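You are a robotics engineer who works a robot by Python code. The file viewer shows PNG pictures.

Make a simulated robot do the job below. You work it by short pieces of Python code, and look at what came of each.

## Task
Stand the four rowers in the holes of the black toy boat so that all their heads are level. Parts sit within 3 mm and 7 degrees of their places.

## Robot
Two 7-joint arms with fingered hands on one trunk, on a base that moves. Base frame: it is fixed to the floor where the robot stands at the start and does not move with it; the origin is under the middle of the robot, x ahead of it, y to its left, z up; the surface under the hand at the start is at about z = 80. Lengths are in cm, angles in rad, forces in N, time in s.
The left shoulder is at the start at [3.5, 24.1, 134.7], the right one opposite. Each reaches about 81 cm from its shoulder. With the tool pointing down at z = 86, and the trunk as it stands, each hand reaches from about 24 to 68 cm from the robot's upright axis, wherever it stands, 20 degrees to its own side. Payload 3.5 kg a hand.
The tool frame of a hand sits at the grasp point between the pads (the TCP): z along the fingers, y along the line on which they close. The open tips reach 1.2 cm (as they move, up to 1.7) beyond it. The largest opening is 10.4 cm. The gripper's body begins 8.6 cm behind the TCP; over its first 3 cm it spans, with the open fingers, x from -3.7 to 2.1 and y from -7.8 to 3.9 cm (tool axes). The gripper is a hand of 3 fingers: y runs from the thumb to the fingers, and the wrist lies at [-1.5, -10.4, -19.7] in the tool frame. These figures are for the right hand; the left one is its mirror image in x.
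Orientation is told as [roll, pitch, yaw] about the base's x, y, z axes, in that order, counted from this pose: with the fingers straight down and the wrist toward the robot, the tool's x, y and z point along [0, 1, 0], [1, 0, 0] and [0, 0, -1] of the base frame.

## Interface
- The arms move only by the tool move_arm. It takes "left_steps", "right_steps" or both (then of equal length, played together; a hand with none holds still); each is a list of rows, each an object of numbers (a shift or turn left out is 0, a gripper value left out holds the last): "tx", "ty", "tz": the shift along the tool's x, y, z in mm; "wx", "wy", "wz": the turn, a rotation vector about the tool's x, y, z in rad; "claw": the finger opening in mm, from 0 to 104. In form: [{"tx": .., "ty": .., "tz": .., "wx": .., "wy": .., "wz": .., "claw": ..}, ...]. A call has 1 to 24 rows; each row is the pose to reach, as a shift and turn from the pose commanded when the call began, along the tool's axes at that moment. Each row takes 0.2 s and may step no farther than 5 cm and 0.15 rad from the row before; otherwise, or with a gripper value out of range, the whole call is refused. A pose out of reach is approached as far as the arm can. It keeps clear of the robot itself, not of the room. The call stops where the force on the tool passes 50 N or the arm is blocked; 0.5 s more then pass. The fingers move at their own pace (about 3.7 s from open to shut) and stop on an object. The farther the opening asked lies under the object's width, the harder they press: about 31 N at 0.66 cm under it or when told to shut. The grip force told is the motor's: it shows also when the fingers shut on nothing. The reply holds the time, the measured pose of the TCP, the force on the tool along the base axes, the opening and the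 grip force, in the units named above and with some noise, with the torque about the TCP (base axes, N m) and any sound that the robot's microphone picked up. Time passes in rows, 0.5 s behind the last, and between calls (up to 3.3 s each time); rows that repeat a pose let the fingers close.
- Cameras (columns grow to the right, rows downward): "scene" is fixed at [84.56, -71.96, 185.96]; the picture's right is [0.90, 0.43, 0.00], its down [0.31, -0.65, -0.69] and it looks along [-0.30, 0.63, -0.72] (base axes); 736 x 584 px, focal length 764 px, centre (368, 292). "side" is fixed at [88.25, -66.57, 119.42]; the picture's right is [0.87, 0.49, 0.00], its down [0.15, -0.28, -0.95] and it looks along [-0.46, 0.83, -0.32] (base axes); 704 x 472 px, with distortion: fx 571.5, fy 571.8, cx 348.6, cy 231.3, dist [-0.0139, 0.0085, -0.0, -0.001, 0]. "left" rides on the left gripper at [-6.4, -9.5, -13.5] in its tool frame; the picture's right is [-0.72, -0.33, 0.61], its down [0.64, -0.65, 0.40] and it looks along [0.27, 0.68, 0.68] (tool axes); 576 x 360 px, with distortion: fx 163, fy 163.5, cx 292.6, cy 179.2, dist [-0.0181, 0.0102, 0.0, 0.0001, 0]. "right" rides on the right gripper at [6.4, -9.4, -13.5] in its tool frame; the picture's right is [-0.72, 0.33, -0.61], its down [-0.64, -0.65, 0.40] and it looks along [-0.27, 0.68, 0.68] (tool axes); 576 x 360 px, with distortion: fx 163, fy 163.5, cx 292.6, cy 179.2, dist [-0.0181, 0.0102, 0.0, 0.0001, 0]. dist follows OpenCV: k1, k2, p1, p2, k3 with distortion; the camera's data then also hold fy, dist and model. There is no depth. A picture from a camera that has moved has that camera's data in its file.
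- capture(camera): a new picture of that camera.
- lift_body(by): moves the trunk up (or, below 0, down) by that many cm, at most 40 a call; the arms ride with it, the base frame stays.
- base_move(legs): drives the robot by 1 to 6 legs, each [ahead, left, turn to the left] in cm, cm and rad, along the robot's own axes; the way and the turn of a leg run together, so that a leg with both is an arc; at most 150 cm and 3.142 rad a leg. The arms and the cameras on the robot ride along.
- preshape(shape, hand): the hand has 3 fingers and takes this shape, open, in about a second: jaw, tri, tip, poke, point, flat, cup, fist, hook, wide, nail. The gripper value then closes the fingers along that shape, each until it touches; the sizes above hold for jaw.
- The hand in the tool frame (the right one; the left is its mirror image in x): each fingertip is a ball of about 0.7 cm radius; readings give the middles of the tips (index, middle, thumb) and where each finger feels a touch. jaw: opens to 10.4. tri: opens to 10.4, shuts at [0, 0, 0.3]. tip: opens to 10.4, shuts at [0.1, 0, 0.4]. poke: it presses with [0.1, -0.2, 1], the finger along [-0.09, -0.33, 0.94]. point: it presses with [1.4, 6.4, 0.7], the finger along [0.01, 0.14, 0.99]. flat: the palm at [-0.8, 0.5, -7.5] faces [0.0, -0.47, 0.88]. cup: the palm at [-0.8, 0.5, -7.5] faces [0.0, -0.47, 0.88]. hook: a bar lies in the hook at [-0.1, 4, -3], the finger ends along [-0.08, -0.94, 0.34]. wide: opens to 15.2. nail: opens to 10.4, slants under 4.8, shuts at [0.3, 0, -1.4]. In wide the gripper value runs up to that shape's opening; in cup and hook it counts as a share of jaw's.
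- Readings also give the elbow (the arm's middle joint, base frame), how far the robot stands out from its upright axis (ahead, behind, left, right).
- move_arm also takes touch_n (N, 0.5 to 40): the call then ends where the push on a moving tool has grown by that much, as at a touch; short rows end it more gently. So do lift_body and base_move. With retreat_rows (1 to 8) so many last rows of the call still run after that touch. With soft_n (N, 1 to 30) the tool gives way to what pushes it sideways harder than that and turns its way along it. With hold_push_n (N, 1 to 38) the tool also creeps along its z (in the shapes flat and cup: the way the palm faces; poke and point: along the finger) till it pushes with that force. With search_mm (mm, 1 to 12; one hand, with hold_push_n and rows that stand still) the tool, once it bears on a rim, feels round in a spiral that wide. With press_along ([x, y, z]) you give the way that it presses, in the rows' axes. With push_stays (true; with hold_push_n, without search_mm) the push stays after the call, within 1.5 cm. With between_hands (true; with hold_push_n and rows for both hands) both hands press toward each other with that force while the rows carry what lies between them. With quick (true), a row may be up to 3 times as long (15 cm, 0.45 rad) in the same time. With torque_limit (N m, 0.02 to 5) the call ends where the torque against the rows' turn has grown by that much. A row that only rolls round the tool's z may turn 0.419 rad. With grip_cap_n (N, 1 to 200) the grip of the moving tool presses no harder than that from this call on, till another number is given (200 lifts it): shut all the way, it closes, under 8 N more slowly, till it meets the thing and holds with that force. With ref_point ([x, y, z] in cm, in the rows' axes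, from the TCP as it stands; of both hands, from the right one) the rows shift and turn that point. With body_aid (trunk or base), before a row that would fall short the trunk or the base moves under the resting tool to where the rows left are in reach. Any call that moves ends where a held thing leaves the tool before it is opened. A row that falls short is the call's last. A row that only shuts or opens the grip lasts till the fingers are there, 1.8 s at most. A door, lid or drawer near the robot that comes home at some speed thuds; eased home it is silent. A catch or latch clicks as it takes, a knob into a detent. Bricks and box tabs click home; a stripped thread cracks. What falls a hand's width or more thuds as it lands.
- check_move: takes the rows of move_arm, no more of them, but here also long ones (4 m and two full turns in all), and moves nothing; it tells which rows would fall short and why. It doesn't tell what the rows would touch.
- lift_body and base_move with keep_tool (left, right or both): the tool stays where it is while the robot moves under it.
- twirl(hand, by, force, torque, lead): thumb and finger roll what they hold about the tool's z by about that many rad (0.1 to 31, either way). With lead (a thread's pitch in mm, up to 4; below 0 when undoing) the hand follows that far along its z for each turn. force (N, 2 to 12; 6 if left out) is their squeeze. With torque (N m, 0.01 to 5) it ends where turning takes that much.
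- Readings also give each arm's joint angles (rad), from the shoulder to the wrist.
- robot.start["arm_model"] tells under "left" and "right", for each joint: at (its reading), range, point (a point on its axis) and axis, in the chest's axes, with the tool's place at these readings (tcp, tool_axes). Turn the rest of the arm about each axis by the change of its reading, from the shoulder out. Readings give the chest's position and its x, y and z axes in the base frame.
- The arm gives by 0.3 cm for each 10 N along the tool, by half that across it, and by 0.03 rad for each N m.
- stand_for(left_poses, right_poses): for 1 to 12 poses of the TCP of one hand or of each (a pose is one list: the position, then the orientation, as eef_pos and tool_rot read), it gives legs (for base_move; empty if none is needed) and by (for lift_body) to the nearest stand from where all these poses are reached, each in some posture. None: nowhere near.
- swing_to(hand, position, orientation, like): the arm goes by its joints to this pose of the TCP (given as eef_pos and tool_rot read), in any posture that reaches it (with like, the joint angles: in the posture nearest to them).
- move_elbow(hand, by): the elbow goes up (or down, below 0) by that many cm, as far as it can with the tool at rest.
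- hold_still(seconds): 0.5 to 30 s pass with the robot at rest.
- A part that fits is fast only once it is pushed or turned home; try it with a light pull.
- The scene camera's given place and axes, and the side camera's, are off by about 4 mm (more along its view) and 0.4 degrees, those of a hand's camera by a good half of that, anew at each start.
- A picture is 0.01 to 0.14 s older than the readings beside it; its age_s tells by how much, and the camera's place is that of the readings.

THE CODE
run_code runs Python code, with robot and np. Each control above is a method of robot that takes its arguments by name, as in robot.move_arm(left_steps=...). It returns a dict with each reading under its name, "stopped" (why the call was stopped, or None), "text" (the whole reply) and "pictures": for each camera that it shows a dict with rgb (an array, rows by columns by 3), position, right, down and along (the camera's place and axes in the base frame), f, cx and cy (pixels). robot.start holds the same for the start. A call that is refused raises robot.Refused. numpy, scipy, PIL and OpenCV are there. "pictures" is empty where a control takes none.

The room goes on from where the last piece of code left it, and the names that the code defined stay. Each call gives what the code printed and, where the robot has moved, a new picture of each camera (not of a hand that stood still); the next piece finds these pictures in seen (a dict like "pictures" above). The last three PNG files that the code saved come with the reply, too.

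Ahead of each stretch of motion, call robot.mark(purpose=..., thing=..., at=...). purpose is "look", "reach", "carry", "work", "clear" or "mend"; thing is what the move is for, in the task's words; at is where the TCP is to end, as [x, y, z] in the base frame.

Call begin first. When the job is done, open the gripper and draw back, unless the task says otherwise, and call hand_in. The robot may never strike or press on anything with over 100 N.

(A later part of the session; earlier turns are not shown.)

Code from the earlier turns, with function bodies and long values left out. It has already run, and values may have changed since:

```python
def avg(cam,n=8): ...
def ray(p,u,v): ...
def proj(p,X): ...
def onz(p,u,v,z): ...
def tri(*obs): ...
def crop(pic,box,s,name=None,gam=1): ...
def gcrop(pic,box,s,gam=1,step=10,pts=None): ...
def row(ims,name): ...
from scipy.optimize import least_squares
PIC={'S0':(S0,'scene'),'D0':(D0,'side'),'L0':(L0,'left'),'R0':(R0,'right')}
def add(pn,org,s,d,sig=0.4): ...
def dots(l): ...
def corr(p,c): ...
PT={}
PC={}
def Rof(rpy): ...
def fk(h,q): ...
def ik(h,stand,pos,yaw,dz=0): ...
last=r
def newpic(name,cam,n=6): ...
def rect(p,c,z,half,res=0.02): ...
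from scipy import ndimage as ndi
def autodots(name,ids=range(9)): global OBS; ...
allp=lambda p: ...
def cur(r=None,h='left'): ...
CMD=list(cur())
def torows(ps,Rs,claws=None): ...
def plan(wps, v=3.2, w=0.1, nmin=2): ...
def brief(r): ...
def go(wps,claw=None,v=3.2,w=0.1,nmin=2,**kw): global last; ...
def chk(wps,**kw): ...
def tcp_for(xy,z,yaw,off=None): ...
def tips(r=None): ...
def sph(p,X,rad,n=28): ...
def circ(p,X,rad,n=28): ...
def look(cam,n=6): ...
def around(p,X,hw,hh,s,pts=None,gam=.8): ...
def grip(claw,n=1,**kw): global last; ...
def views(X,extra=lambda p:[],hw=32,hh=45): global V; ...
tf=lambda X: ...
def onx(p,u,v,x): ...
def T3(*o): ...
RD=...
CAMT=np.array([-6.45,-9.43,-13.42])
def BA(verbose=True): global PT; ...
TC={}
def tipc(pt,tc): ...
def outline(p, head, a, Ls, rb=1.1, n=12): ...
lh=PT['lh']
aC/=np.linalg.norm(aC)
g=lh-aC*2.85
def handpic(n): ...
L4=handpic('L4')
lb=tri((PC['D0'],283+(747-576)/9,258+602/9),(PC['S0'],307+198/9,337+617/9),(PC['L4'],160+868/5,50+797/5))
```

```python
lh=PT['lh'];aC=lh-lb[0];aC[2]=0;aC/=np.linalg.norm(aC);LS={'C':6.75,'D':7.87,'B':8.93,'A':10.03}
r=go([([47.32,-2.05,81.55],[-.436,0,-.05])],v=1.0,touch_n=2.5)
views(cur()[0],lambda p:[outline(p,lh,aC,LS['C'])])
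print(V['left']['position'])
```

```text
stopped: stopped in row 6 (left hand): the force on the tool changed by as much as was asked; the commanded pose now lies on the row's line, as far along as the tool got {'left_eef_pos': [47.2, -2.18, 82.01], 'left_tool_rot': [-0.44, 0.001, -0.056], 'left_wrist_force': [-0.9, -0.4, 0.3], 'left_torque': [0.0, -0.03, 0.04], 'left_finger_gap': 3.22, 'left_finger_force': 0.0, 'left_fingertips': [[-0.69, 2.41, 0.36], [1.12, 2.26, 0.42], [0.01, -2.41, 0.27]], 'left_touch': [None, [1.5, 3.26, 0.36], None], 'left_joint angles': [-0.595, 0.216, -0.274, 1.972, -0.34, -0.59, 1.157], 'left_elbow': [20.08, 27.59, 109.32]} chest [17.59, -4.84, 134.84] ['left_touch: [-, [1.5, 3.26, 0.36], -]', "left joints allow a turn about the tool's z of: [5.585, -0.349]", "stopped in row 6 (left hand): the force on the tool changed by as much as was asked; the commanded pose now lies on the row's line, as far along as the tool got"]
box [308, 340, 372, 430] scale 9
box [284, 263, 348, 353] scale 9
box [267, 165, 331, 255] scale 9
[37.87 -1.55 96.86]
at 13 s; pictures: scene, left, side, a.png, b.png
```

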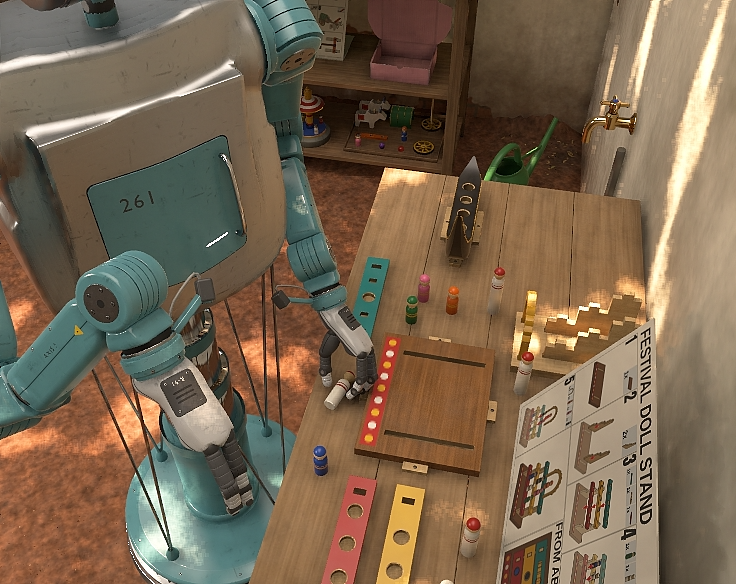

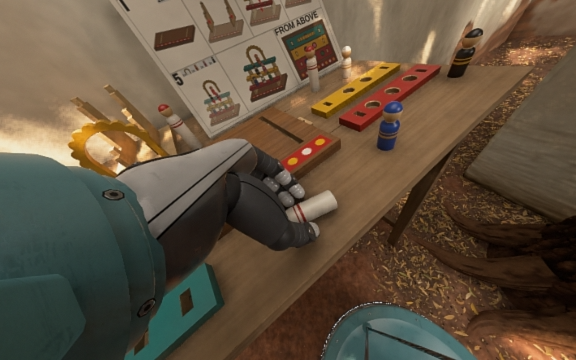

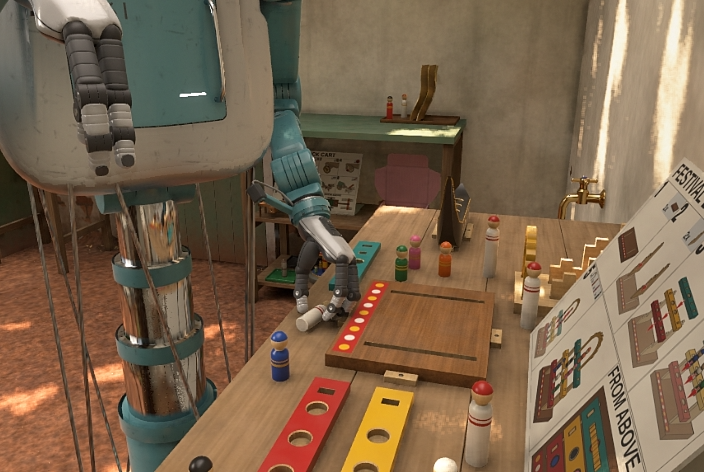

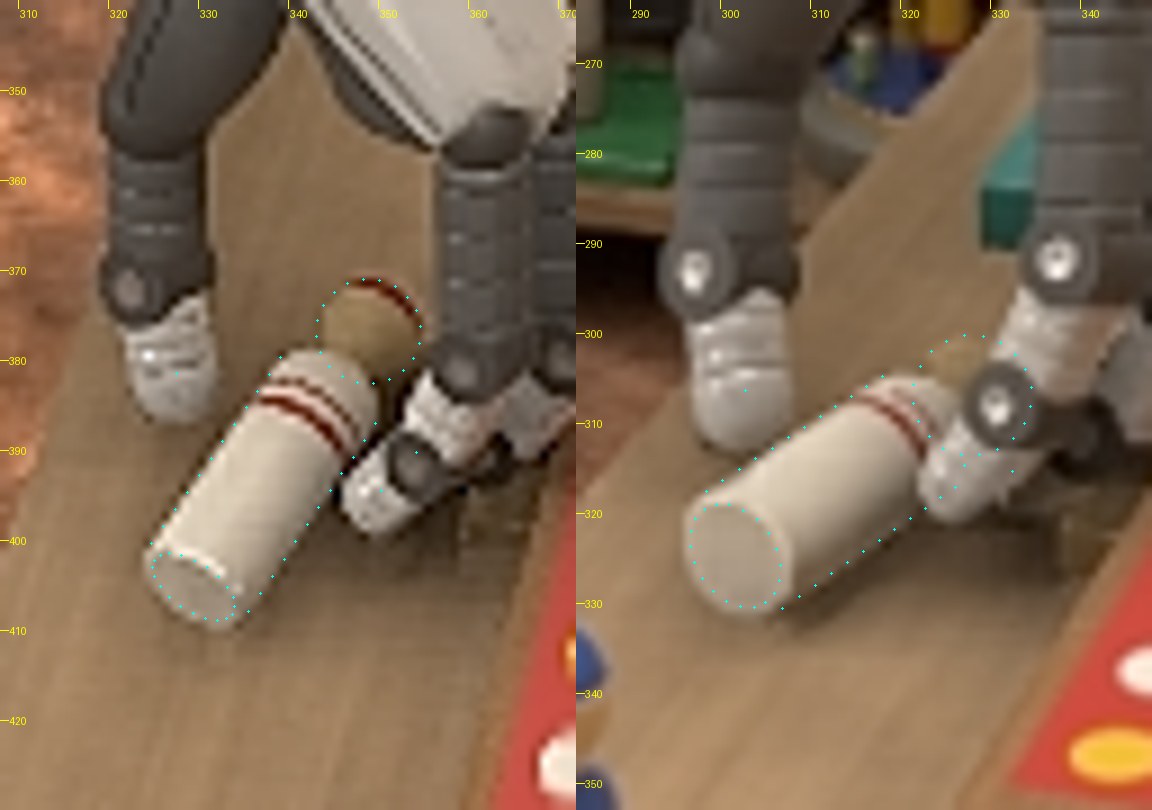

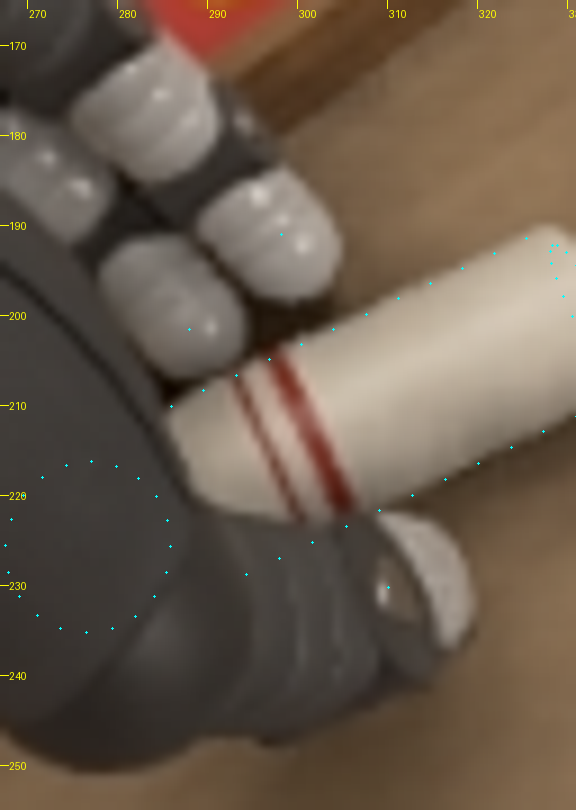

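```python
CMD[:]=[np.array([47.30,-2.05,82.05]),Rof([-.436,0,-.051])]
ps=[np.array(p) for p in([47.15,-2.1,82.05],[47.1,-2.15,81.95],[47.1,-2.15,81.8],[47.1,-2.15,81.65])]
r=last=robot.move_arm(left_steps=torows(ps,[CMD[1]]*4,26),touch_n=3,grip_cap_n=7);brief(r)
CMD[0]=ps[-1] if not r['stopped'] else cur()[0]
if not r['stopped']: r=grip(0)
views(cur()[0],lambda p:[outline(p,lh,aC,LS['C'])])
```

```text
stopped: stopped in row 4 (left hand): the held thing left the tool; the commanded pose is now the measured one {'left_eef_pos': [47.14, -2.22, 81.62], 'left_tool_rot': [-0.438, 0.002, -0.053], 'left_wrist_force': [-0.7, -0.2, 2.5], 'left_torque': [0.06, -0.01, 0.04], 'left_finger_gap': 2.5, 'left_finger_force': 0.0, 'left_fingertips': [[-0.54, 1.97, 0.41], [1.11, 2.03, 0.41], [0.0, -2.05, 0.35]], 'left_touch': [None, [1.47, 1.66, 1.17], None], 'left_joint angles': [-0.597, 0.208, -0.272, 1.963, -0.347, -0.581, 1.157], 'left_elbow': [19.77, 27.73, 109.38]} chest [17.6, -4.84, 134.85] ['left_touch: [-, [1.47, 1.66, 1.17], -]', "left joints allow a turn about the tool's z of: [5.585, -0.349]", 'stopped in row 4 (left hand): the held thing left the tool; the commanded pose is now the measured one']
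box [307, 342, 371, 432] scale 9
box [284, 265, 348, 355] scale 9
box [267, 163, 331, 253] scale 9
at 15 s; pictures: scene, left, side, a.png, b.png
```

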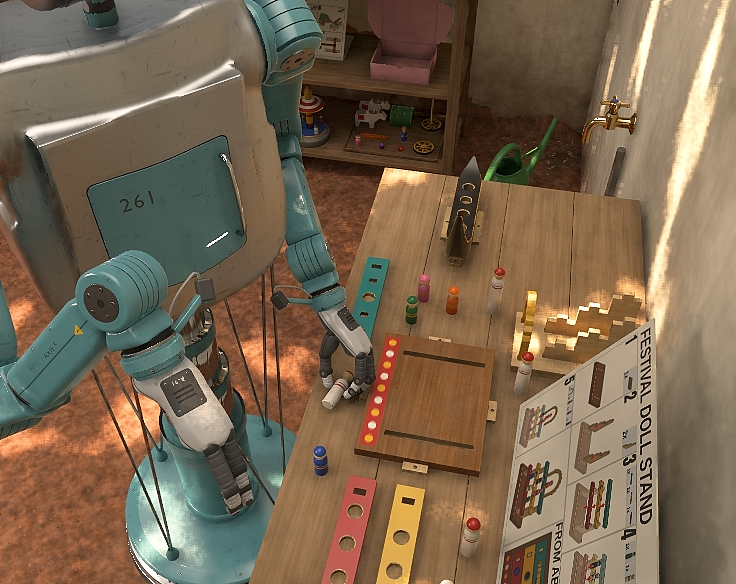

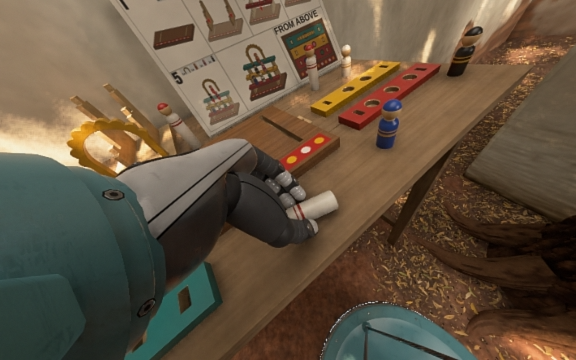

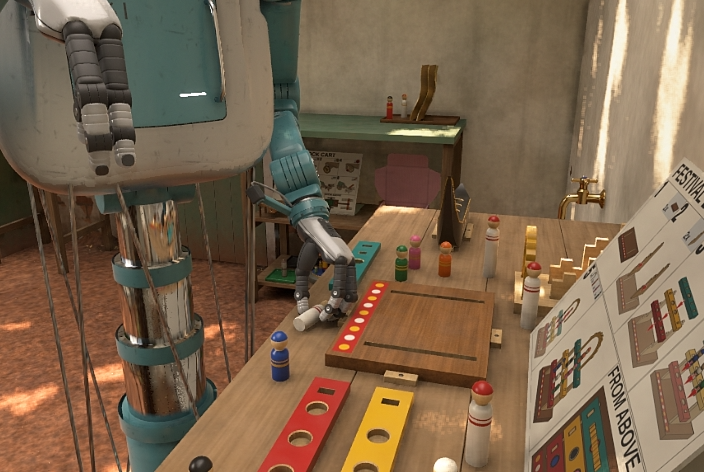

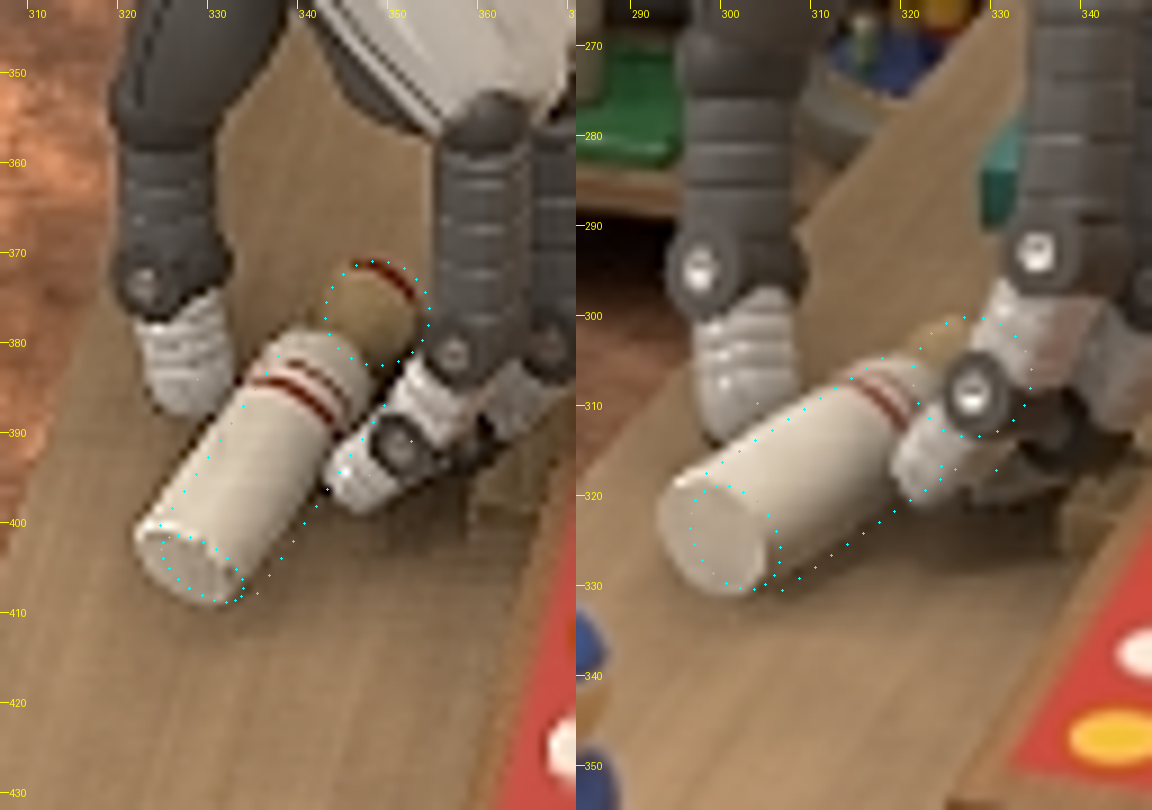

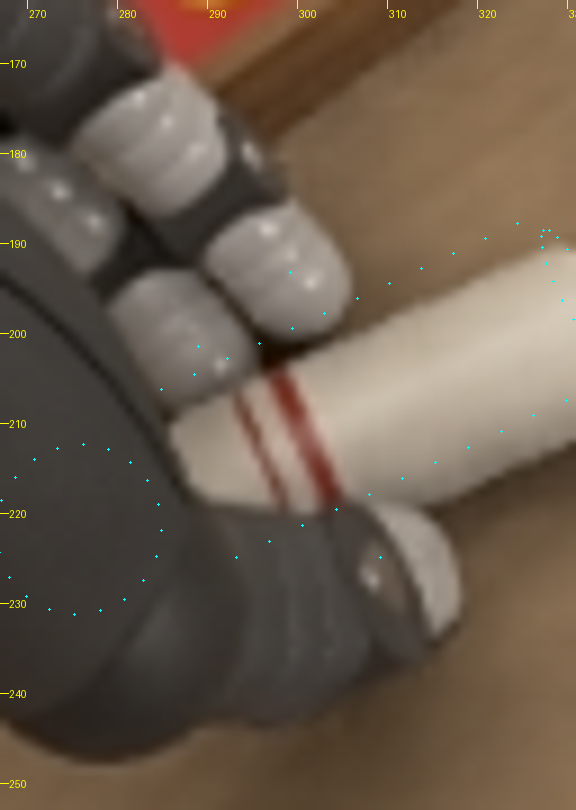

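```python
CMD[:]=cur()
r=grip(0,n=2,grip_cap_n=7)
views(cur()[0],lambda p:[outline(p,lh,aC,LS['C'])])
```

```text
stopped: None {'left_eef_pos': [47.16, -2.25, 81.65], 'left_tool_rot': [-0.439, 0.002, -0.053], 'left_wrist_force': [0.5, 0.5, 2.4], 'left_mean force': [0.58, 0.05, 2.8], 'left_torque': [0.0, -0.05, -0.01], 'left_finger_gap': 1.61, 'left_finger_force': 7.2, 'left_fingertips': [[-0.58, 1.45, 0.34], [1.13, 1.6, 0.42], [0.04, -1.64, 0.28]], 'left_touch': [[-0.6, 1.13, 0.48], [1.27, 1.19, 0.72], [-0.04, -1.02, 0.43]], 'left_joint angles': [-0.597, 0.208, -0.274, 1.963, -0.347, -0.581, 1.157], 'left_elbow': [19.77, 27.73, 109.38]} chest [17.6, -4.85, 134.85] ['left_mean force: [0.58, 0.05, 2.8]', 'left_touch: [[-0.6, 1.13, 0.48], [1.27, 1.19, 0.72], [-0.04, -1.02, 0.43]]', 'right_mean force: [-0.04, 0.15, -0.08]', "left joints allow a turn about the tool's z of: [5.585, -0.349]"]
box [307, 342, 371, 432] scale 9
box [284, 265, 348, 355] scale 9
box [267, 163, 331, 253] scale 9
at 16 s; pictures: scene, left, side, a.png, b.png
```

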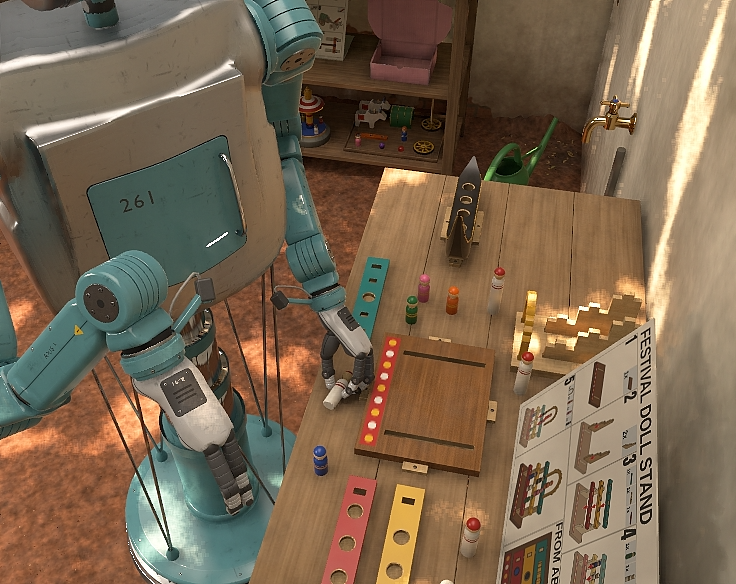

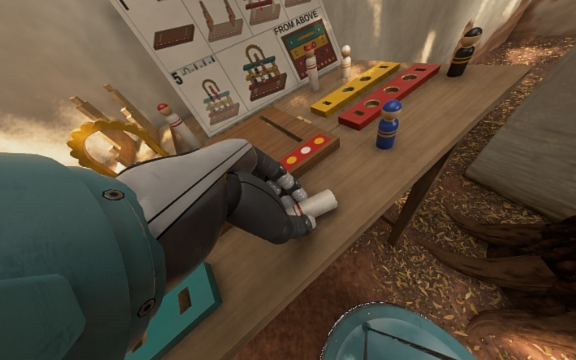

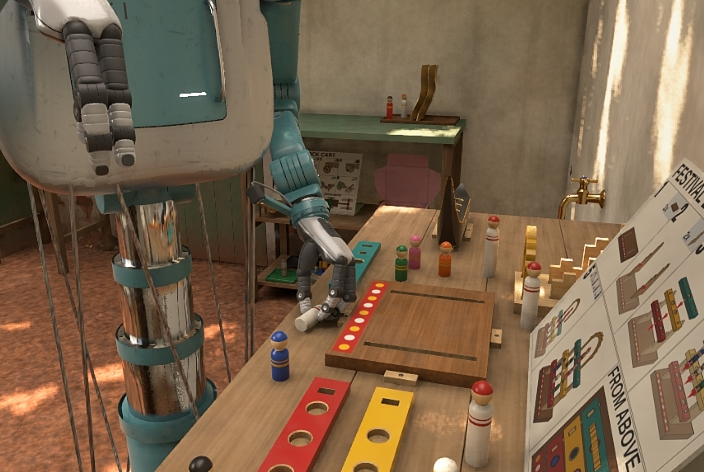

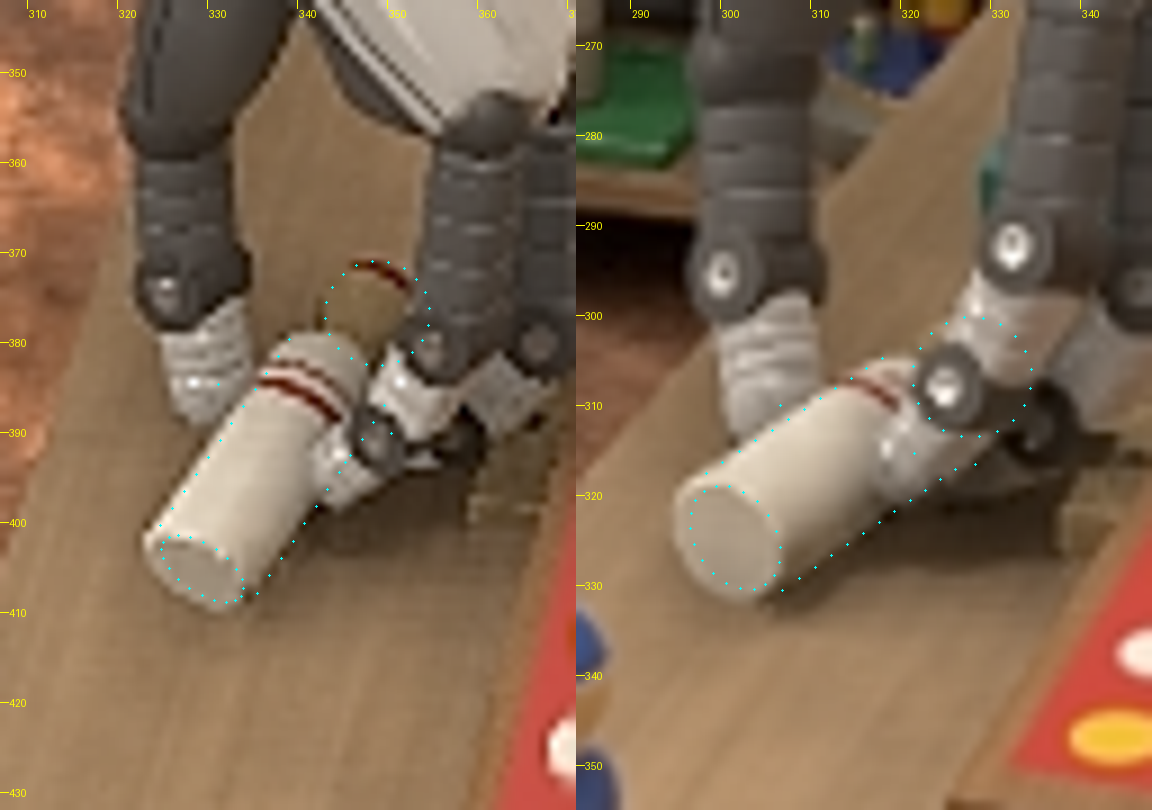

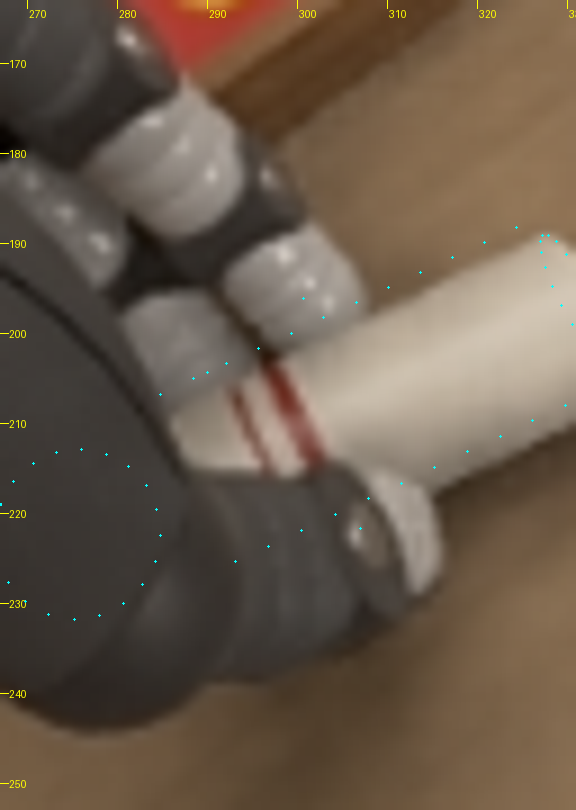

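```python
robot.mark(purpose='carry',thing='shortest rower',at=[50.7,49.3,88.3])
r=go([(CMD[0]+[0,0,3.5],[-.436,0,-.053])],v=1.0)
p=cur()[0];h0=lh+[-.25,0,3.5]
views(cur()[0],lambda p:[outline(p,h0,aC,LS['C'])])
```

```text
stopped: None {'left_eef_pos': [47.09, -2.18, 85.21], 'left_tool_rot': [-0.438, 0.004, -0.053], 'left_wrist_force': [0.7, -0.2, -0.2], 'left_torque': [0.0, 0.02, -0.03], 'left_finger_gap': 1.68, 'left_finger_force': 4.8, 'left_fingertips': [[-0.61, 1.65, 0.4], [1.13, 1.6, 0.42], [0.04, -1.64, 0.28]], 'left_touch': [[-0.63, 1.13, 0.49], [1.16, 1.08, 0.26], [0.01, -1.05, 0.38]], 'left_joint angles': [-0.628, 0.237, -0.278, 2.108, -0.309, -0.691, 1.126], 'left_elbow': [19.85, 28.5, 110.08]} chest [17.61, -4.84, 134.85] ['left_touch: [[-0.63, 1.13, 0.49], [1.16, 1.08, 0.26], [0.01, -1.05, 0.38]]', "left joints allow a turn about the tool's z of: [5.585, -0.349]"]
box [307, 328, 371, 418] scale 9
box [283, 243, 347, 333] scale 9
box [268, 164, 332, 254] scale 9
at 18 s; pictures: scene, left, side, a.png, b.png
```

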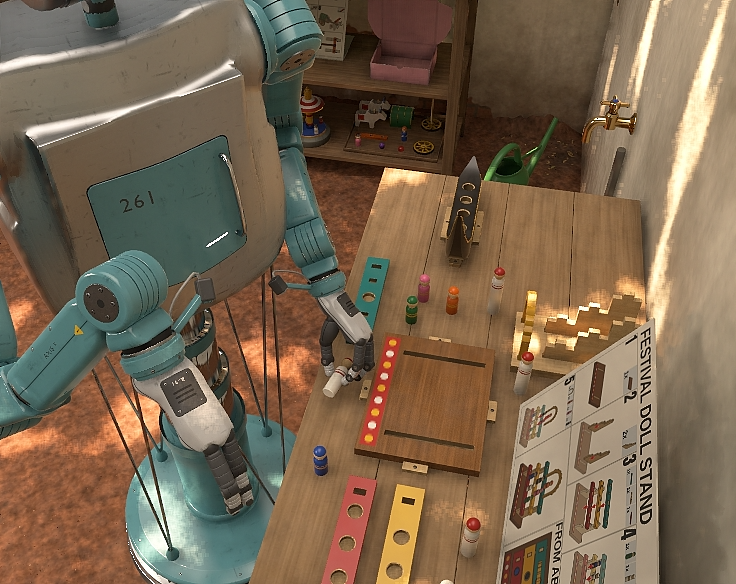

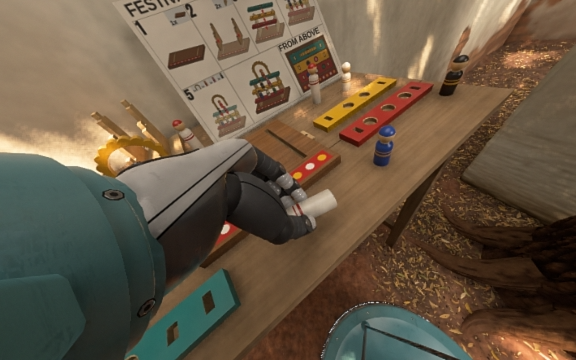

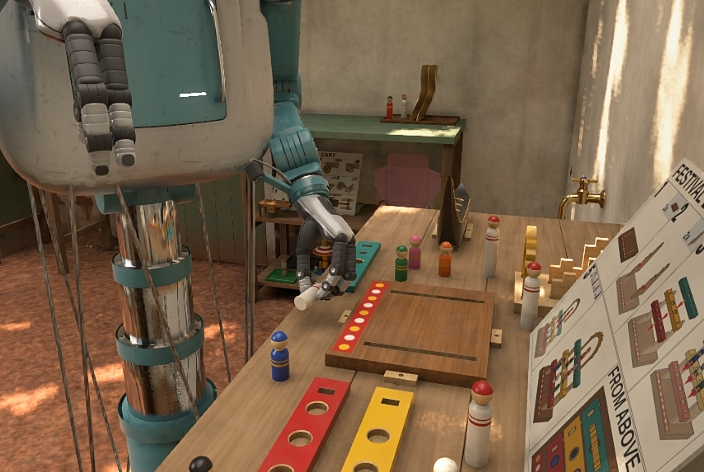

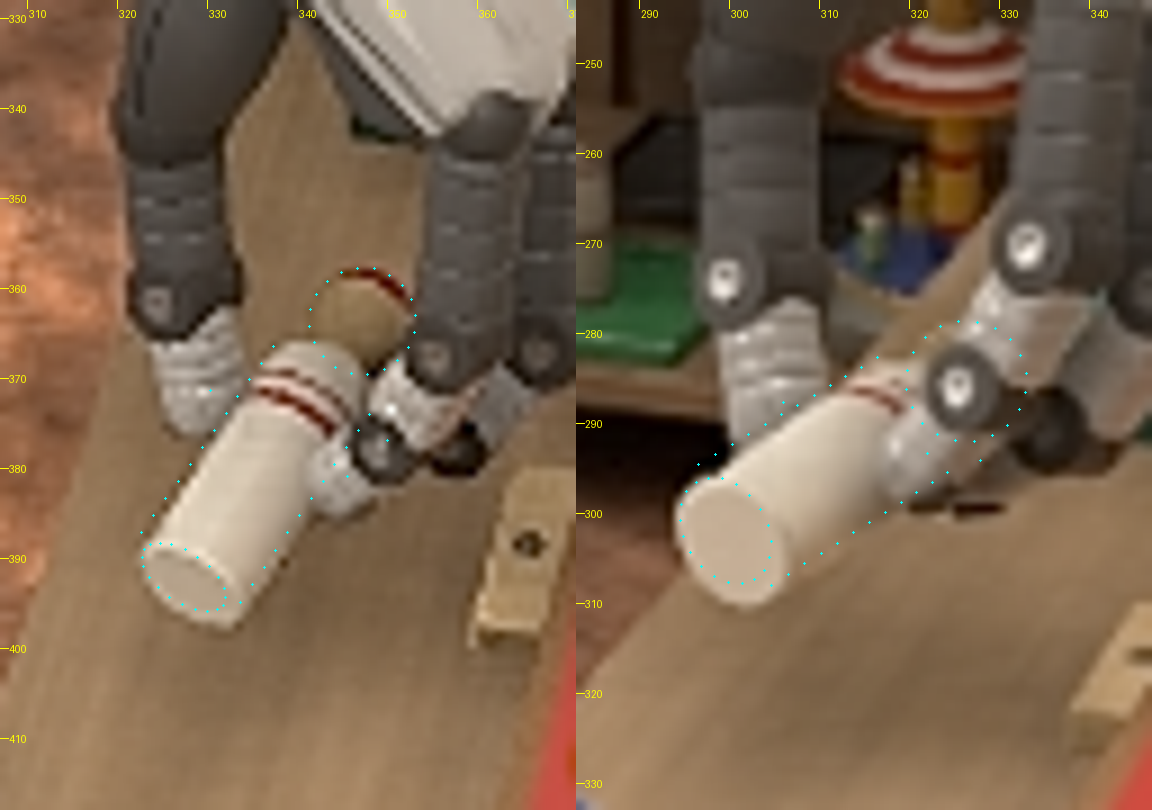

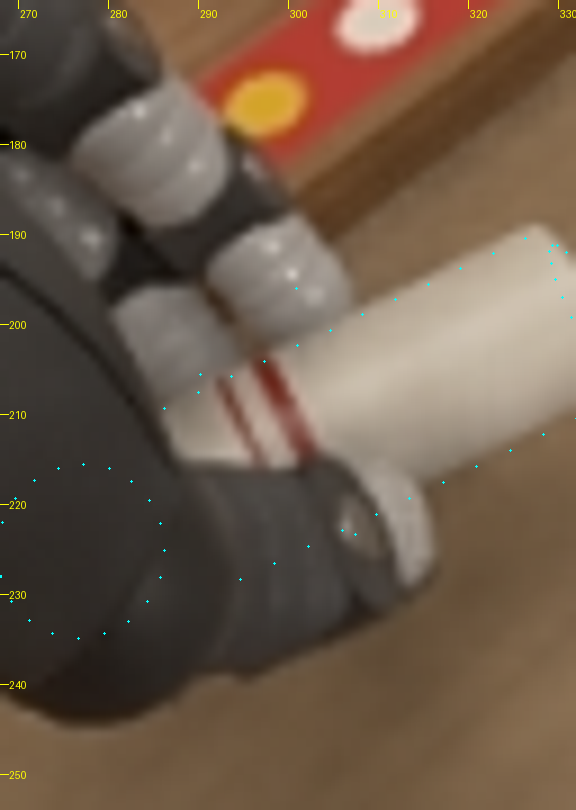

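```python
RB=1.08
def samp(p,uv): return np.stack([ndi.map_coordinates(p['f32'][...,k],[uv[:,1]-.5,uv[:,0]-.5],order=1) for k in range(3)],1)
def snap(p,uv,nrm,rng=2.5):
    t=np.arange(-rng,rng+.01,.1)[:,None];P_=uv+t*nrm
    g=np.linalg.norm(samp(p,P_+.7*nrm)-samp(p,P_-.7*nrm),axis=1);g=ndi.gaussian_filter1d(g,3);i=np.argmax(g)
    return (P_[i],g[i]) if 1<i<len(t)-2 else (None,0)
def fitrower(V,head,a,Ls,segs,clicks=(),prior=(.5,.15),rng=2.5):
    head=np.array(head,float);a=np.array(a,float)/np.linalg.norm(a);h0,a0=head.copy(),a.copy()
    e1=np.cross(a,[.3,.5,.8]);e1/=np.linalg.norm(e1);e2=np.cross(a,e1)
    def un(x):
        b=a0+x[3]*e1+x[4]*e2;b/=np.linalg.norm(b);return h0+x[:3]+2.7*(b-a0),b
    x=np.zeros(5)
    for it in range(3):
        head,a=un(x);E=[]
        for cam,kind,t0,t1 in segs:
            p=V[cam];s=np.cross(a,head-p['position']);s/=np.linalg.norm(s);f=np.cross(a,s)  # s: picture-left when the head is up; f: toward the camera
            for t in np.linspace(t0,t1,10):
                if kind in'LR':c_=head-a*(Ls-t);X=c_+RB*s*(1 if kind=='L' else -1)
                elif kind=='H':
                    up=np.cross(head-p['position'],s);up/=np.linalg.norm(up);c_=head;X=head+np.cos(t)*up-np.sin(t)*s
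                else:c_=head-a*(Ls-.1);X=c_+(RB-.04)*(np.cos(t)*f-np.sin(t)*s)
                uv=proj(p,X)[0];n=uv-proj(p,c_+(a*.6 if kind=='B' else 0))[0];n/=np.linalg.norm(n);q,g_=snap(p,uv,n,rng if it==0 else 1.5)
                if q is not None and g_>12:E.append((cam,kind,q,ray(p,*q)))
        def res(x):
            head,a=un(x);r=[]
            for cam,kind,q,(o,d) in E:
                sc=V[cam]['f']/np.linalg.norm(head-o)/(.3 if cam!='left' else .4)
                if kind in'LR':n=np.cross(a,d);r.append((abs((head-o)@n)/np.linalg.norm(n)-RB)*sc)
                elif kind=='H':r.append((np.linalg.norm(np.cross(head-o,d))-1.0)*sc)
                else:b=head-a*(Ls-.1);X=o+d*((b-o)@a)/(d@a);r.append((np.linalg.norm(X-b)-RB+.04)*abs(d@a)*sc)
            for cam,t,u,v in clicks:r+=list((proj(V[cam],head-a*(Ls-t))[0]-[u,v])/.2)
            return np.r_[r,x[:3]/prior[0],x[3:]/prior[1]]
        s_=least_squares(res,x,loss='soft_l1');x=s_.x
    head,a=un(x);print('edges',len(E),'rms',round(float(np.sqrt(np.mean(s_.fun**2))),2),'head',head,'axis',np.round(a,3).tolist(),'base',head-a*Ls)
    ims=[around(p,head-a*Ls*.45,26,38,9,outline(p,head,a,Ls,RB)) for p in V.values()];row(ims,'a.png')
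    return head,a
def tcpnow():
    p,R=cur();pc=robot.capture(camera='left')['pictures']['left']['position']-R@CAMT
    print('tcp read',p,'cam',pc,'cmd',CMD[0]);return .45*p+.55*pc,R
hd,ax=fitrower(V,h0+[.1,0,-.05],aC+[0,0,.02],LS['C'],[('scene','L',.5,4.5),('scene','R',.5,2.4),('side','L',.5,1.5),('side','R',.5,3),('left','R',.4,2.5),('left','L',.4,2.2),('scene','H',-1.8,.5)],[('scene',0,307+193/9,328+587/9),('side',0,283+152/9,243+544/9)])
p,R=tcpnow();IH=((hd-ax*LS['C']-p)@R,ax@R);print('base in tool',IH[0],'axis',np.round(IH[1],3).tolist())
def upright(a_tool,yaw,roll0=0):
    s=least_squares(lambda e:(Rof([e[0],e[1],yaw])@a_tool)[:2],[roll0,0]);return [s.x[0],s.x[1],yaw]
E=upright(IH[1],-.4,1.1);print(E)
HO={'H%d'%(i+1):PT['H1']+(PT['H4']-PT['H1'])*i/3 for i in range(4)};print(HO)
tgt=HO['H3']+[0,0,1.5]-Rof(E)@IH[0]
wps=[([52,3,92],[-.3,0,-.1]),([60,17,100],[0,0,-.15]),([61,35,102],[.4,0,-.25]),([55,47.5,98],[.85,0,-.37]),(tgt+[0,0,2.5],E),(tgt,E)]
chk(wps)
ps,Rs=plan(wps)
for p_,R_ in list(zip(ps,Rs))[1::2]:print(p_,'cam',p_+R_@CAMT,'wrist',p_+R_@[1.5,-10.4,-19.7],'base',p_+R_@IH[0])
```

```text
edges 68 rms 1.09 head [47.2   0.6  84.42] axis [0.027, 1.0, -0.006] base [47.01 -6.15 84.46]
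box [312, 339, 364, 415] scale 9
box [288, 255, 340, 331] scale 9
box [277, 173, 329, 249] scale 9
tcp read [47.09 -2.18 85.21] cam [47.2  -2.11 85.18] cmd [47.14 -2.22 85.12]
base in tool [-3.32  0.08  2.36] axis [0.908, -0.026, -0.419]
[np.float64(1.1384282085983743), np.float64(0.02566365859819968), -0.4]
{'H1': array([52.73, 40.68, 85.67]), 'H2': array([51.72, 45.02, 85.65]), 'H3': array([50.7 , 49.35, 85.63]), 'H4': array([49.69, 53.68, 85.61])}
24 every row is in reach
left fingertips at the last pose, as now bent (base frame): [[51.9, 48.1, 90.3], [52.2, 48.8, 91.8], [49.1, 49.5, 90.9]]
[48.8  -0.68 87.65] cam [ 39.34  -0.83 102.51] wrist [ 39.06   8.97 105.27] base [48.6  -4.65 86.73]
[52.12  3.16 92.14] cam [ 42.51   1.87 106.86] wrist [ 42.5   11.35 110.54] base [51.81 -0.7  90.85]
[55.64  7.71 95.74] cam [ 45.83   5.14 110.15] wrist [ 45.94  14.2  114.77] base [55.28  4.01 94.06]
[58.81 12.93 98.68] cam [ 48.75   8.98 112.61] wrist [ 48.93  17.5  118.18] base [58.41  9.43 96.61]
[ 60.23  19.27 100.43] cam [ 49.79  13.78 113.52] wrist [ 50.05  21.47 120.18] base [59.8  16.1  97.91]
[ 60.73  25.97 101.41] cam [ 49.77  19.13 113.4 ] wrist [ 50.1   25.84 121.04] base [60.26 23.18 98.47]
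[ 60.98  32.73 101.95] cam [ 49.36  24.66 112.46] wrist [ 49.67  30.14 121.03] base [60.51 30.43 98.62]
[ 60.16  39.39 101.49] cam [ 47.66  30.26 109.91] wrist [ 47.78  34.14 119.31] base [59.76 37.73 97.78]
[57.28 45.2  99.63] cam [ 43.83  35.5  105.61] wrist [ 43.57  37.65 115.55] base [57.03 44.25 95.67]
[53.97 47.87 97.32] cam [ 39.83  37.8  100.38] wrist [ 38.89  38.   110.51] base [53.98 47.71 93.25]
[50.62 48.61 94.5 ] cam [36.14 38.56 94.67] wrist [ 34.59  36.76 104.56] base [50.88 49.27 90.49]
[50.43 48.64 91.13] cam [35.94 38.6  91.14] wrist [ 34.36  36.7  101.01] base [50.7  49.35 87.13]
at 18 s; pictures: scene, side, a.png
```

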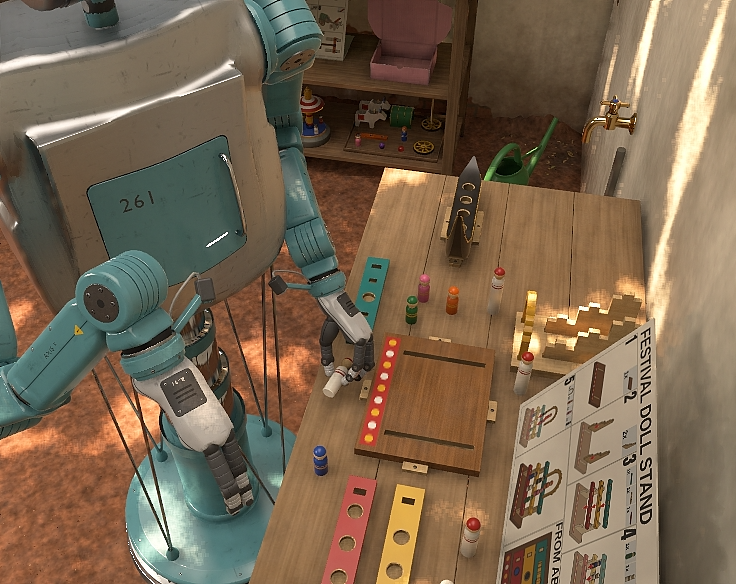

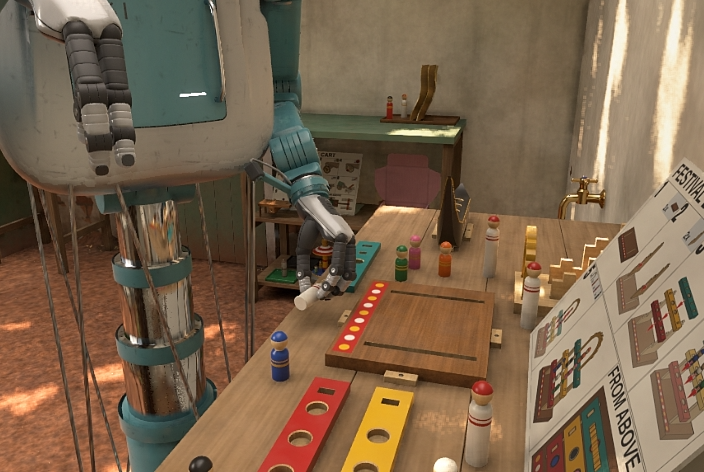

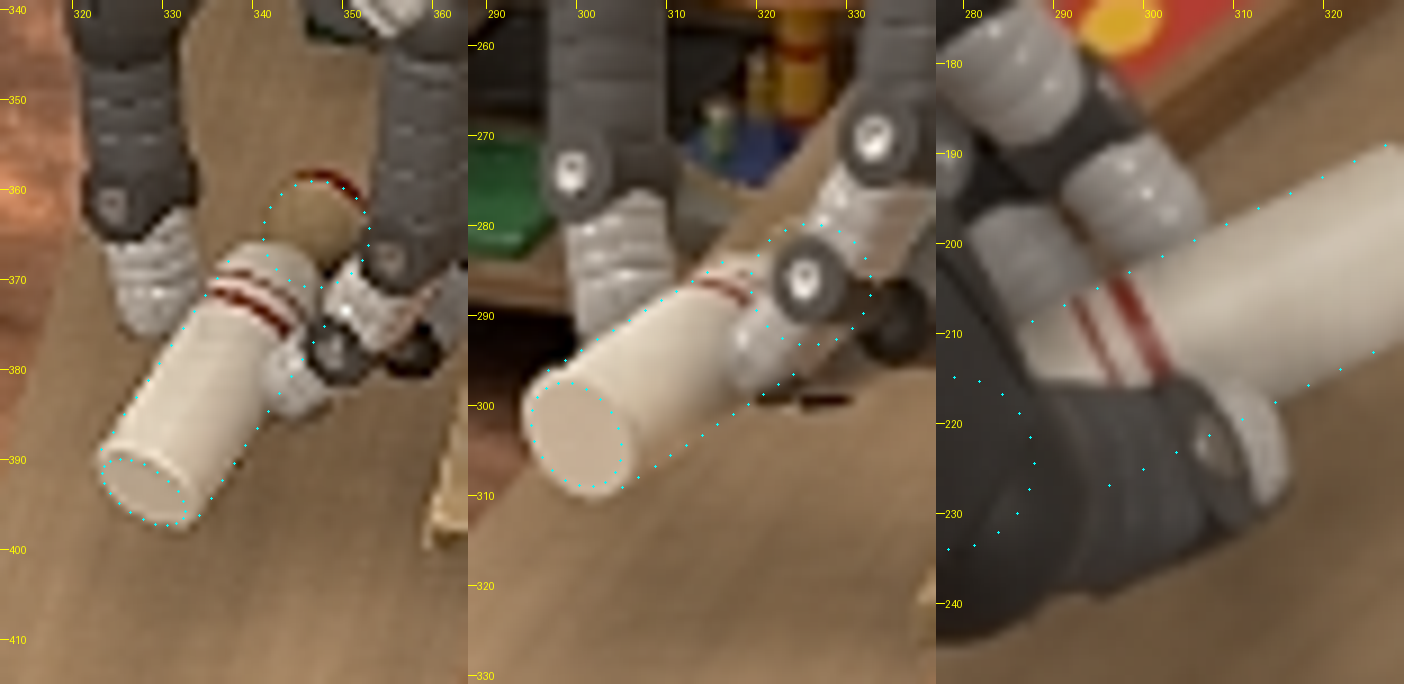

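```python
def fakecam(p,e):
    q=dict(PC['L4']);R4=Rof(RD['L4'][1]);R=Rof(e)
    for k in('right','down','along'):q[k]=R@R4.T@q[k]
    q['position']=p+R@CAMT;return q
mid=(np.array([57,48,99.5]),[.55,0,-.2])
q=fakecam(*mid);print(q['position'],proj(q,np.array(list(HO.values()))))
wps=[([52,3,92],[-.3,0,-.08]),([60,17,99.5],[-.05,0,-.12]),([61,34,101.5],[.25,0,-.16]),mid]
ps,Rs=plan(wps);t=robot.check_move(left_steps=torows(ps,Rs))['text'];print(t)
if t.startswith('every'):
    r=go(wps)
    L5=handpic('L5')
    around(L5,HO['H2'],75,85,7,pts=allp(L5)).save('a.png')
```

```text
[ 45.27  37.61 107.57] [[448.09 170.62]
 [433.55 209.81]
 [420.71 244.41]
 [409.28 275.17]]
every row is in reach
left fingertips at the last pose, as now bent (base frame): [[58.5, 47.4, 98.7], [58.8, 48.8, 99.6], [55.5, 48.5, 99.1]]
stopped: None {'left_eef_pos': [56.97, 48.2, 99.31], 'left_tool_rot': [0.551, 0.002, -0.202], 'left_wrist_force': [-0.6, 0.2, -0.4], 'left_torque': [0.02, -0.03, 0.01], 'left_finger_gap': 1.7, 'left_finger_force': 4.4, 'left_fingertips': [[-0.61, 1.65, 0.4], [1.13, 1.6, 0.42], [0.04, -1.64, 0.28]], 'left_touch': [[-0.5, 1.06, 0.49], [1.11, 1.09, 0.3], [0.02, -0.94, 0.46]], 'left_joint angles': [-0.899, 0.318, 1.047, 2.068, 0.627, -0.846, -0.398], 'left_elbow': [17.36, 36.15, 117.13]} chest [17.6, -4.84, 134.93] ['left_touch: [[-0.5, 1.06, 0.49], [1.11, 1.09, 0.3], [0.02, -0.94, 0.46]]', "left joints allow a turn about the tool's z of: [3.84, -0.873]"]
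tcp by camera [56.97 48.05 99.38] cmd [57.  48.  99.5]
box [359, 122, 509, 292] scale 7
at 22 s; pictures: scene, left, side, a.png
```

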